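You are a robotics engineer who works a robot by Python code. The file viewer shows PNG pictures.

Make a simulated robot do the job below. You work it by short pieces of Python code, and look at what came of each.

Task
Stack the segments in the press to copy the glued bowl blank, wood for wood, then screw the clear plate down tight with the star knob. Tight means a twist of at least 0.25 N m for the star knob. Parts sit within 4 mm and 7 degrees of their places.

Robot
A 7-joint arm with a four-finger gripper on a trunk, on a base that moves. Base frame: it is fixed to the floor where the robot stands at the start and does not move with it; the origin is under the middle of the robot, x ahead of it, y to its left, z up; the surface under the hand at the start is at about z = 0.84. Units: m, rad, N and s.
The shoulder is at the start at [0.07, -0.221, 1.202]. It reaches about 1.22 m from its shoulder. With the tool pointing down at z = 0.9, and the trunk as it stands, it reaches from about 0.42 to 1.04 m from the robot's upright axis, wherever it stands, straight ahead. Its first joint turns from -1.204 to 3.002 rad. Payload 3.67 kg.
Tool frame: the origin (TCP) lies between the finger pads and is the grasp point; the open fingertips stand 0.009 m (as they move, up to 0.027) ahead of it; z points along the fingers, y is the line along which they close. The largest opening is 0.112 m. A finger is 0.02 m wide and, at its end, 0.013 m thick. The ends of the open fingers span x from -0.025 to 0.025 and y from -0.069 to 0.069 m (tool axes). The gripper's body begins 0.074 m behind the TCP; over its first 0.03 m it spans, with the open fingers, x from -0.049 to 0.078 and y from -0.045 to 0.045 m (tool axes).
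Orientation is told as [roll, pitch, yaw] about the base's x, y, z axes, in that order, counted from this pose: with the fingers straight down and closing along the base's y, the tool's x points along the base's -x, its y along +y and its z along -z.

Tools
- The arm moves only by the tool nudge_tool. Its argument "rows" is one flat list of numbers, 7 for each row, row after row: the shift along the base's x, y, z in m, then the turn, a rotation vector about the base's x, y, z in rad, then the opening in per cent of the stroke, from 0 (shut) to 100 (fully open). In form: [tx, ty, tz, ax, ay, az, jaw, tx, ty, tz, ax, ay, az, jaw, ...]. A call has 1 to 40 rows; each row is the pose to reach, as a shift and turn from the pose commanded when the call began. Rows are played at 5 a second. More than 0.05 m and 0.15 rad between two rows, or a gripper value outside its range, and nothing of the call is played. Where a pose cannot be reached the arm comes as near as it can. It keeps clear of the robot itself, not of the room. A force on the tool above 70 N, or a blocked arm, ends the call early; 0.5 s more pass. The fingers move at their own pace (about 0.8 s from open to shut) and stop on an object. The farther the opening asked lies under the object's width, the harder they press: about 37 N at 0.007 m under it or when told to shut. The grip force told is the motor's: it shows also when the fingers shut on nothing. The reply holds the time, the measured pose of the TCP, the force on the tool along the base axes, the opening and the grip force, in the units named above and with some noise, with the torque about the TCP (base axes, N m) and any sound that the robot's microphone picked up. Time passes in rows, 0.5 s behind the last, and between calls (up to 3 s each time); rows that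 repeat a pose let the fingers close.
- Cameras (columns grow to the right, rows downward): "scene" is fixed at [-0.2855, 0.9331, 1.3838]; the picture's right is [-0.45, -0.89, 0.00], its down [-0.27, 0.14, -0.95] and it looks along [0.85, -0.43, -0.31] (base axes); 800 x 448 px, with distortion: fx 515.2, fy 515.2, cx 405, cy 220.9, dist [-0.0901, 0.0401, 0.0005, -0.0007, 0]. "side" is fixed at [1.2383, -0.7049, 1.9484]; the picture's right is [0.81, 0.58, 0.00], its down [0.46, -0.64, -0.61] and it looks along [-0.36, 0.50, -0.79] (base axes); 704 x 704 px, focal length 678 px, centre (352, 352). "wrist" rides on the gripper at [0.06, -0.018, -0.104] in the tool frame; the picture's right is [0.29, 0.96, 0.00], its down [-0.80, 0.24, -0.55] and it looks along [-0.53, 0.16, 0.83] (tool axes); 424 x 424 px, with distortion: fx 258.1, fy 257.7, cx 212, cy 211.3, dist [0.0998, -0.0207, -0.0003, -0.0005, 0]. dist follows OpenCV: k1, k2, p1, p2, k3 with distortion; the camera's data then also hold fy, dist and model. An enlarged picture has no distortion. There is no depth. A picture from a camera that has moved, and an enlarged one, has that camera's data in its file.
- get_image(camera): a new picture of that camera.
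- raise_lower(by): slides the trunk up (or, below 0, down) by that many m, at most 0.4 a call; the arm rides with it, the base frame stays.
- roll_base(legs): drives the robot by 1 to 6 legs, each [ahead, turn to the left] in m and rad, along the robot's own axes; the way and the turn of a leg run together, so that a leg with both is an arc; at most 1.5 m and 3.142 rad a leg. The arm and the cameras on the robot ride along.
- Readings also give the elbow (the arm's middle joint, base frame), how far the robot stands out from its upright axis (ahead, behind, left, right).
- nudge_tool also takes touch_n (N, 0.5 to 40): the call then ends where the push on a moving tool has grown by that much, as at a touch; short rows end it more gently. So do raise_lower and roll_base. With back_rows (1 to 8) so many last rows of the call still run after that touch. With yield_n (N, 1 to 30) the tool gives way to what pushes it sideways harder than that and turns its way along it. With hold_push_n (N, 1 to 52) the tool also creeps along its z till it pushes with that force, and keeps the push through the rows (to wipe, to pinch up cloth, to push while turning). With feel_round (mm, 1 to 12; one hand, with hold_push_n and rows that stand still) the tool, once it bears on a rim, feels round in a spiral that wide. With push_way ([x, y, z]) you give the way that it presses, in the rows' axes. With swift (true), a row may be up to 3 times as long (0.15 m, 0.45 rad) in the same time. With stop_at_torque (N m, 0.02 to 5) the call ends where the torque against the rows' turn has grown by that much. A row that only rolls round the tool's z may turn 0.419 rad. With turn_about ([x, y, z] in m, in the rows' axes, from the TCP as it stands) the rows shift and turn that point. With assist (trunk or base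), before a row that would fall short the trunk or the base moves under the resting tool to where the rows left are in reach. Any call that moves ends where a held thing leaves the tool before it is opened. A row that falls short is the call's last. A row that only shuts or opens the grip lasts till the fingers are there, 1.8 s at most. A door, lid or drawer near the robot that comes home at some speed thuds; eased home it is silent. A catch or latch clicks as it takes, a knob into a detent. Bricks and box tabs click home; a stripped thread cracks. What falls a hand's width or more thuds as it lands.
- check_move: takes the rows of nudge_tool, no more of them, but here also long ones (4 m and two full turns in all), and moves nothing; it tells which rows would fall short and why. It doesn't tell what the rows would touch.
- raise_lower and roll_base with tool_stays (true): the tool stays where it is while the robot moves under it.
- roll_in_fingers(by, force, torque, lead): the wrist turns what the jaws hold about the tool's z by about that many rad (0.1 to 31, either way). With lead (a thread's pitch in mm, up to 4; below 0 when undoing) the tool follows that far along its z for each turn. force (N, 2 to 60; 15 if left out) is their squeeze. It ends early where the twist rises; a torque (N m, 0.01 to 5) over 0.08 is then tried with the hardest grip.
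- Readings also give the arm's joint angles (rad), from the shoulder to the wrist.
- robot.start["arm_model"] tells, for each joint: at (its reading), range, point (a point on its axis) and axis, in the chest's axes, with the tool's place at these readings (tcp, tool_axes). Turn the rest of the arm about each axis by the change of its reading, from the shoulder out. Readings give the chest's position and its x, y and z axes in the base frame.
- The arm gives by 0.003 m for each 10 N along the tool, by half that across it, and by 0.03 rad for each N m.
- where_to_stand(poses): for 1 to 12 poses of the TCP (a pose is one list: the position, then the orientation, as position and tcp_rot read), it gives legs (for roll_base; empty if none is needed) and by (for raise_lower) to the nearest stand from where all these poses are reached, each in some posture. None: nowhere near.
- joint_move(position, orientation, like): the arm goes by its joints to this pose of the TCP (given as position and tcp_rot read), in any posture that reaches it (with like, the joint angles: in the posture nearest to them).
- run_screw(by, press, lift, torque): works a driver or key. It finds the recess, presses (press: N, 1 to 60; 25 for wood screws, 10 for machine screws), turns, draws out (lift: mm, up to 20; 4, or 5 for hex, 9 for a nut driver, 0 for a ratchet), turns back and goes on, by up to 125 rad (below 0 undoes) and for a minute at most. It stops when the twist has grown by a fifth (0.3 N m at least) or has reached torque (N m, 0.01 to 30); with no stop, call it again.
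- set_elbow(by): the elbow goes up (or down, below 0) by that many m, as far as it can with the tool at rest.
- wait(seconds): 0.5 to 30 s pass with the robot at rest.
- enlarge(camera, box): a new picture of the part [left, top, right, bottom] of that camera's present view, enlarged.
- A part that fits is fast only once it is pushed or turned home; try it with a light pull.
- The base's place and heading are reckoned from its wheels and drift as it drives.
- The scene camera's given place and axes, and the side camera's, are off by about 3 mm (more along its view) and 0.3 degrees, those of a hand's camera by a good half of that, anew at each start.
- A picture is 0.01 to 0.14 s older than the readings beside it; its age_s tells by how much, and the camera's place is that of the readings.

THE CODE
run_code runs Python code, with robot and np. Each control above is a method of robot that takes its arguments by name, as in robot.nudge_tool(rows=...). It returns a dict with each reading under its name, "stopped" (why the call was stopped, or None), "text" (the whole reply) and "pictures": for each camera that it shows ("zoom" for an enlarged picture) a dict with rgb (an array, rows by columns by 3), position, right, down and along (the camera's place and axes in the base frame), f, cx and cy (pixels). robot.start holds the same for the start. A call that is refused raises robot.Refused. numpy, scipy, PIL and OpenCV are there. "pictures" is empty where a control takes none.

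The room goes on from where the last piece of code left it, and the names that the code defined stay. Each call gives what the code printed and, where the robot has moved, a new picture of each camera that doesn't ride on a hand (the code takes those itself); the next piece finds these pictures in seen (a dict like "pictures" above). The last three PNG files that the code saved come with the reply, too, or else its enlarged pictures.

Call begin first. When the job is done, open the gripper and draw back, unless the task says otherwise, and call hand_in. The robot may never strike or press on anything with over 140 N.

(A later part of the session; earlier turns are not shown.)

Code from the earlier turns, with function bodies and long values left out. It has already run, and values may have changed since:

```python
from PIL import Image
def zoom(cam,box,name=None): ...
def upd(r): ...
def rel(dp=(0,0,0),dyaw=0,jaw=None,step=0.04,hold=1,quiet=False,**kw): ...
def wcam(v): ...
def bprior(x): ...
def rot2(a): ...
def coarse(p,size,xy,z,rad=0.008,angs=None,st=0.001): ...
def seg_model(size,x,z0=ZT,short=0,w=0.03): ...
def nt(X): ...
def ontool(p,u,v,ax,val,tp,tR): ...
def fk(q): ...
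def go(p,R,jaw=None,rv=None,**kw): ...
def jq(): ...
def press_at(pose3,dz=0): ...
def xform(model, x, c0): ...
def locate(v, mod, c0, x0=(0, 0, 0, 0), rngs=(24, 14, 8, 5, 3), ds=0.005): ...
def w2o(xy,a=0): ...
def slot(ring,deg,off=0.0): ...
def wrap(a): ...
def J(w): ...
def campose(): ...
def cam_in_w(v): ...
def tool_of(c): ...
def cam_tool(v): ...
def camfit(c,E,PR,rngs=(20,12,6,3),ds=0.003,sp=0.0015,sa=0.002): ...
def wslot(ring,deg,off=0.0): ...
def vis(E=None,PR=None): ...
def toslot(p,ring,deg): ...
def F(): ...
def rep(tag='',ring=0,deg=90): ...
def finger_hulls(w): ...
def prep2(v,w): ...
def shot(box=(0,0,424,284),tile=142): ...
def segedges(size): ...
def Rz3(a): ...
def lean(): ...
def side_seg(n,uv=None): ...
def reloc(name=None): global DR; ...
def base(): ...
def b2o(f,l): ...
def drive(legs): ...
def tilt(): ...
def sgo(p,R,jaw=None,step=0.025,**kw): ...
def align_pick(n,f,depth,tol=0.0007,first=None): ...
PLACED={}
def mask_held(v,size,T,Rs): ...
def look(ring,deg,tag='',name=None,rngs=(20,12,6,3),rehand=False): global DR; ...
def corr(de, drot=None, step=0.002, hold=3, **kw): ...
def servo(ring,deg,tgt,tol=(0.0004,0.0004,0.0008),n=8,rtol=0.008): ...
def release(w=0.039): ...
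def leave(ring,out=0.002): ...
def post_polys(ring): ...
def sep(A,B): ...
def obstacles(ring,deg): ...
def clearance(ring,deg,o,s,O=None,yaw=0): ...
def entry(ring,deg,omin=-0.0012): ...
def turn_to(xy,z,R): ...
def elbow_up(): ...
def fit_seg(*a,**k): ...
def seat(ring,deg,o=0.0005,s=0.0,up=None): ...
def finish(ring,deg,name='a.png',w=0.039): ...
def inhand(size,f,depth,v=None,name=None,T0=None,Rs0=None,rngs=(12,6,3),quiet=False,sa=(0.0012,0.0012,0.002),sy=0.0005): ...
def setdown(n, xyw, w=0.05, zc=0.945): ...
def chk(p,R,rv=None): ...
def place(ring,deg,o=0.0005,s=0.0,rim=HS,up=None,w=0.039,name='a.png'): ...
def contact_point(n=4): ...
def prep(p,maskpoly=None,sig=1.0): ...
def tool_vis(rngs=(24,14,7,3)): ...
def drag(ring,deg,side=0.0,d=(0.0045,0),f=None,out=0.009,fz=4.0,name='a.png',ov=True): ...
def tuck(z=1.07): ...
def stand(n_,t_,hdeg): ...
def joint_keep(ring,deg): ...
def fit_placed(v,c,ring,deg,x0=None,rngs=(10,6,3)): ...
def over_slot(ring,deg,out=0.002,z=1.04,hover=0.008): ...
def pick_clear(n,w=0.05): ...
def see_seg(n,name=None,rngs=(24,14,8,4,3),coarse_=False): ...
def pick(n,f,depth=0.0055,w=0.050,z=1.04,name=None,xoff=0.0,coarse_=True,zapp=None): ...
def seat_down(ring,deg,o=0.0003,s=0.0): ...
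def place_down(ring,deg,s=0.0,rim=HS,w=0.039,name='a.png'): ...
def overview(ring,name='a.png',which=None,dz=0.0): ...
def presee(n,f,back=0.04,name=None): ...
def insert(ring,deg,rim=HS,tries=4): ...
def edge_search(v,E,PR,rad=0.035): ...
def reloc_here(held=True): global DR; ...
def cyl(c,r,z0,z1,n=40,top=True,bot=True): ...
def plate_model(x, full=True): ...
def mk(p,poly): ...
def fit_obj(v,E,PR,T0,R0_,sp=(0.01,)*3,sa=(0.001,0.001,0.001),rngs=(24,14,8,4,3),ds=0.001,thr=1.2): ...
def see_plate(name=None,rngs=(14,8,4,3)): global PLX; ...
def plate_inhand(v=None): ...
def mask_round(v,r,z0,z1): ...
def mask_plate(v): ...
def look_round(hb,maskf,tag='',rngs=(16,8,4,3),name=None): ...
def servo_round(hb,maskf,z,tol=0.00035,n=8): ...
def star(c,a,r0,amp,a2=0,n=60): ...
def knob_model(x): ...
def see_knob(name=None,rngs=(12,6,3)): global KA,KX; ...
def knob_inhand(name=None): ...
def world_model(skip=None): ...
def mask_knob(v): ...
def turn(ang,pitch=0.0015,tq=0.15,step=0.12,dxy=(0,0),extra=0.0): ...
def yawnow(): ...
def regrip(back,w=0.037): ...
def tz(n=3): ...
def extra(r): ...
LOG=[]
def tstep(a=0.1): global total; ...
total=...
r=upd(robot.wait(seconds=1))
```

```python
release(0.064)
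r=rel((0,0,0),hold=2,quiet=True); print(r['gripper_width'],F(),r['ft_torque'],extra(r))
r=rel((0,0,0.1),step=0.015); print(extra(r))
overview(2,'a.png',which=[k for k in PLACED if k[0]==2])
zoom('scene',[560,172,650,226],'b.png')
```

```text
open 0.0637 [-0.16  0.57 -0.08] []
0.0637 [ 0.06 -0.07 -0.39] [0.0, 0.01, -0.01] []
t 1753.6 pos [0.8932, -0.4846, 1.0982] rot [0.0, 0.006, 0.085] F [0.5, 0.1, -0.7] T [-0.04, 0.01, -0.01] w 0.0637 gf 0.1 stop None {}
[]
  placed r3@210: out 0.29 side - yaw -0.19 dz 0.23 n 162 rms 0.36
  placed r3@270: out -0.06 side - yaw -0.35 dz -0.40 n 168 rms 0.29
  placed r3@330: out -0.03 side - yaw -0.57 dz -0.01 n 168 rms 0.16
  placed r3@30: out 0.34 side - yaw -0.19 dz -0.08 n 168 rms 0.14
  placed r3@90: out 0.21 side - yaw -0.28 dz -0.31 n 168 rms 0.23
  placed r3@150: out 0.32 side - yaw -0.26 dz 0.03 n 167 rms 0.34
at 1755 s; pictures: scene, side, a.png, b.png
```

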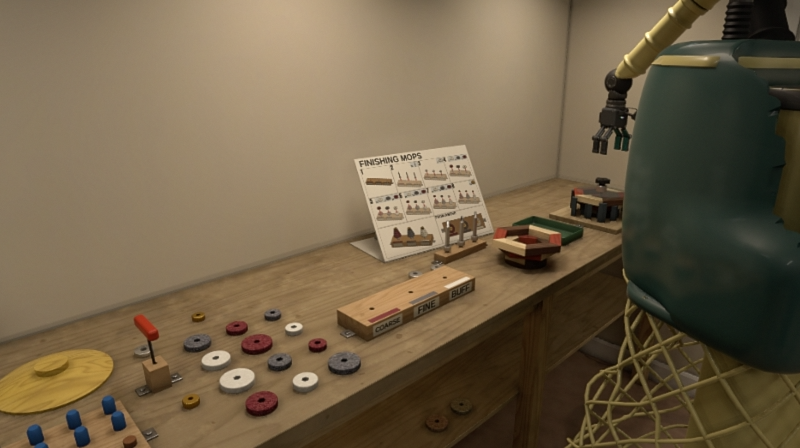

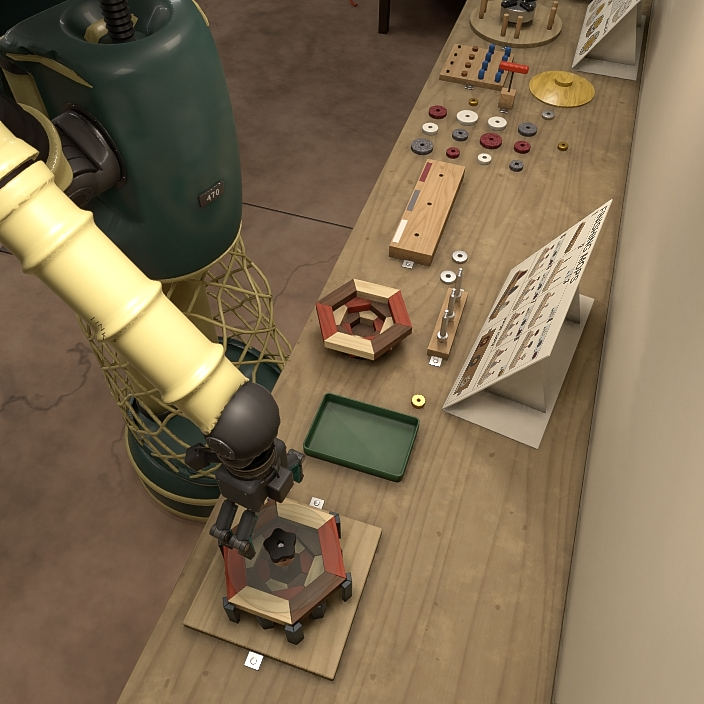

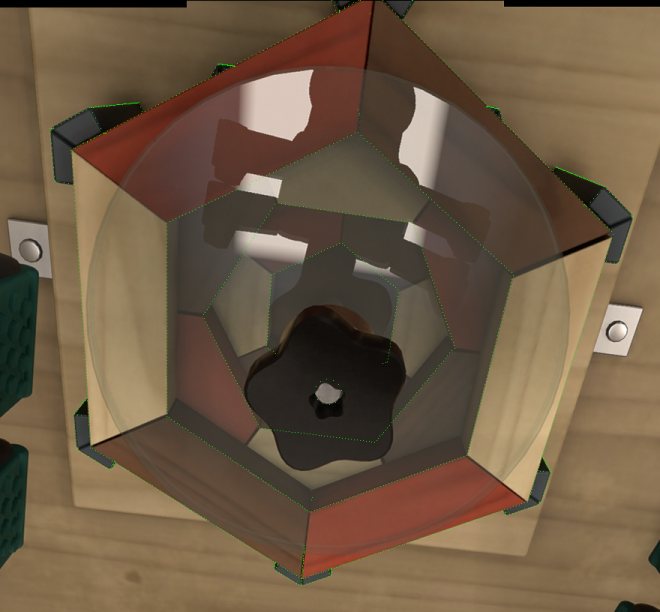

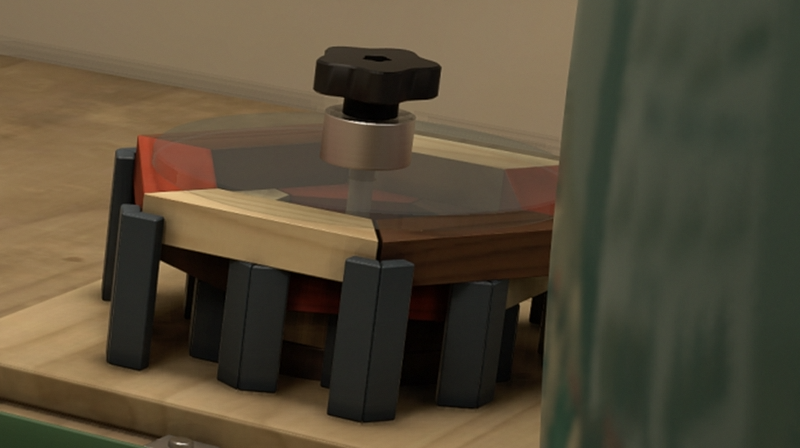

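```python
rel((0,0,0.05),jaw=100,step=0.02)
tuck(1.15)
r=upd(robot.wait(seconds=2)); print(r['text'])
zoom('side',[300,260,430,390],'a.png')
zoom('side',[200,480,370,650],'b.png')
```

```text
t 1755.9 pos [0.8747, -0.4858, 1.1392] rot [0.003, -0.004, 0.086] F [-0.8, 0.6, 0.3] T [-0.03, 0.0, -0.01] w 0.1119 gf 0.1 stop None {}
t: 1761.6
position: [0.7888, -0.2834, 1.1491]
tcp_rot: [0.003, -0.003, 0.086]
force: [-0.3, -0.3, 0.1]
mean force: [0.1, 0.02, 0.08]
ft_torque: [0.01, -0.01, 0.01]
gripper_width: 0.1119
grip_force: 0.1
joint angles: [2.812, 0.209, 0.188, 2.192, -0.403, -0.691, 0.248]
elbow: [0.4688, -0.3772, 1.718]
trunk travel left (down, up): [-0.695, 0.145]
robot x, y, heading: [0.2353, -0.0252, -0.1]
stands out: [0.647, 0.28, 0.3, 0.397]
chest position: [0.233, -0.0317, 1.2467]
chest axes: [[0.9951, -0.0989, -0.0001], [0.0989, 0.9951, 0.0003], [0.0001, -0.0003, 1.0]]
at 1762 s; pictures: scene, side, a.png, b.png
```

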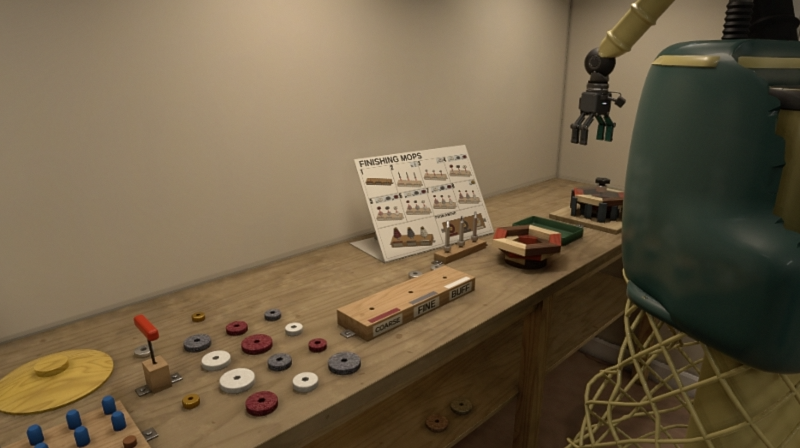

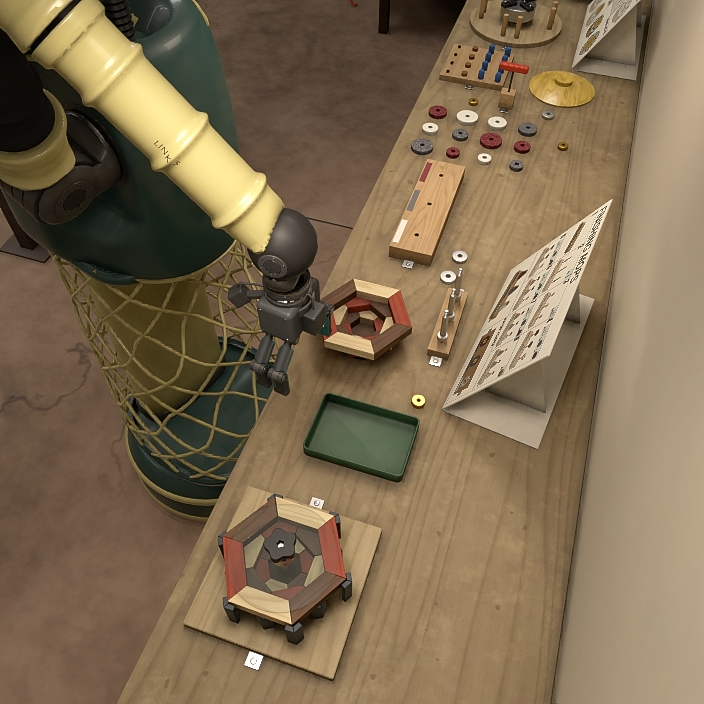

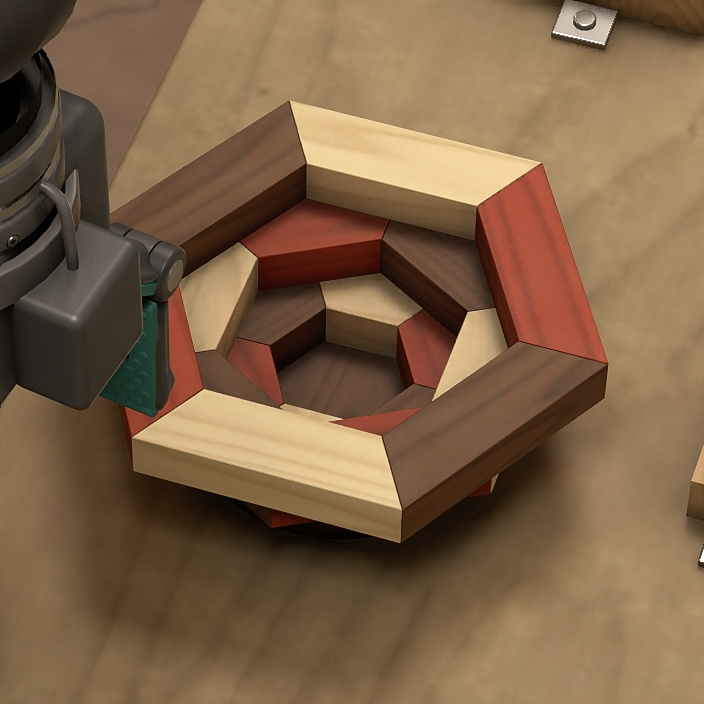

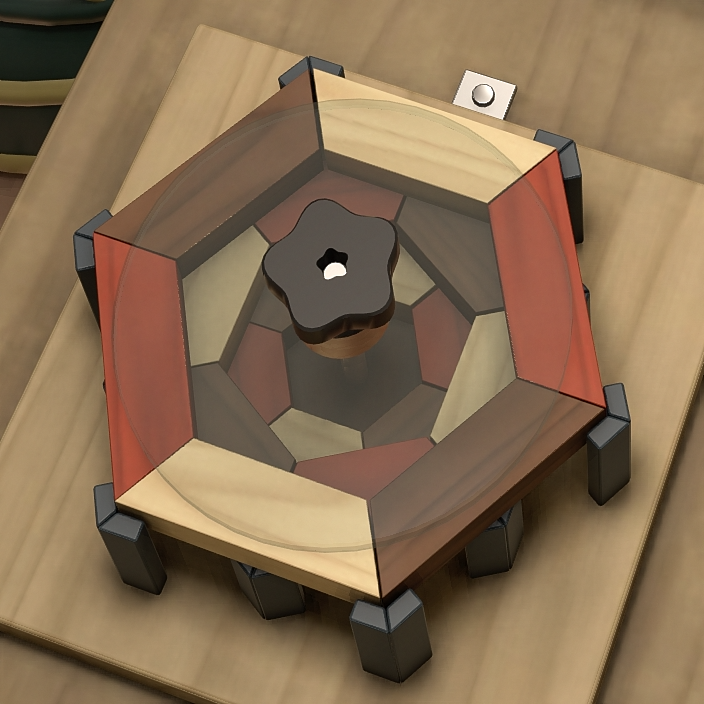

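Request:
hand_in()

```text
Handed in.
```

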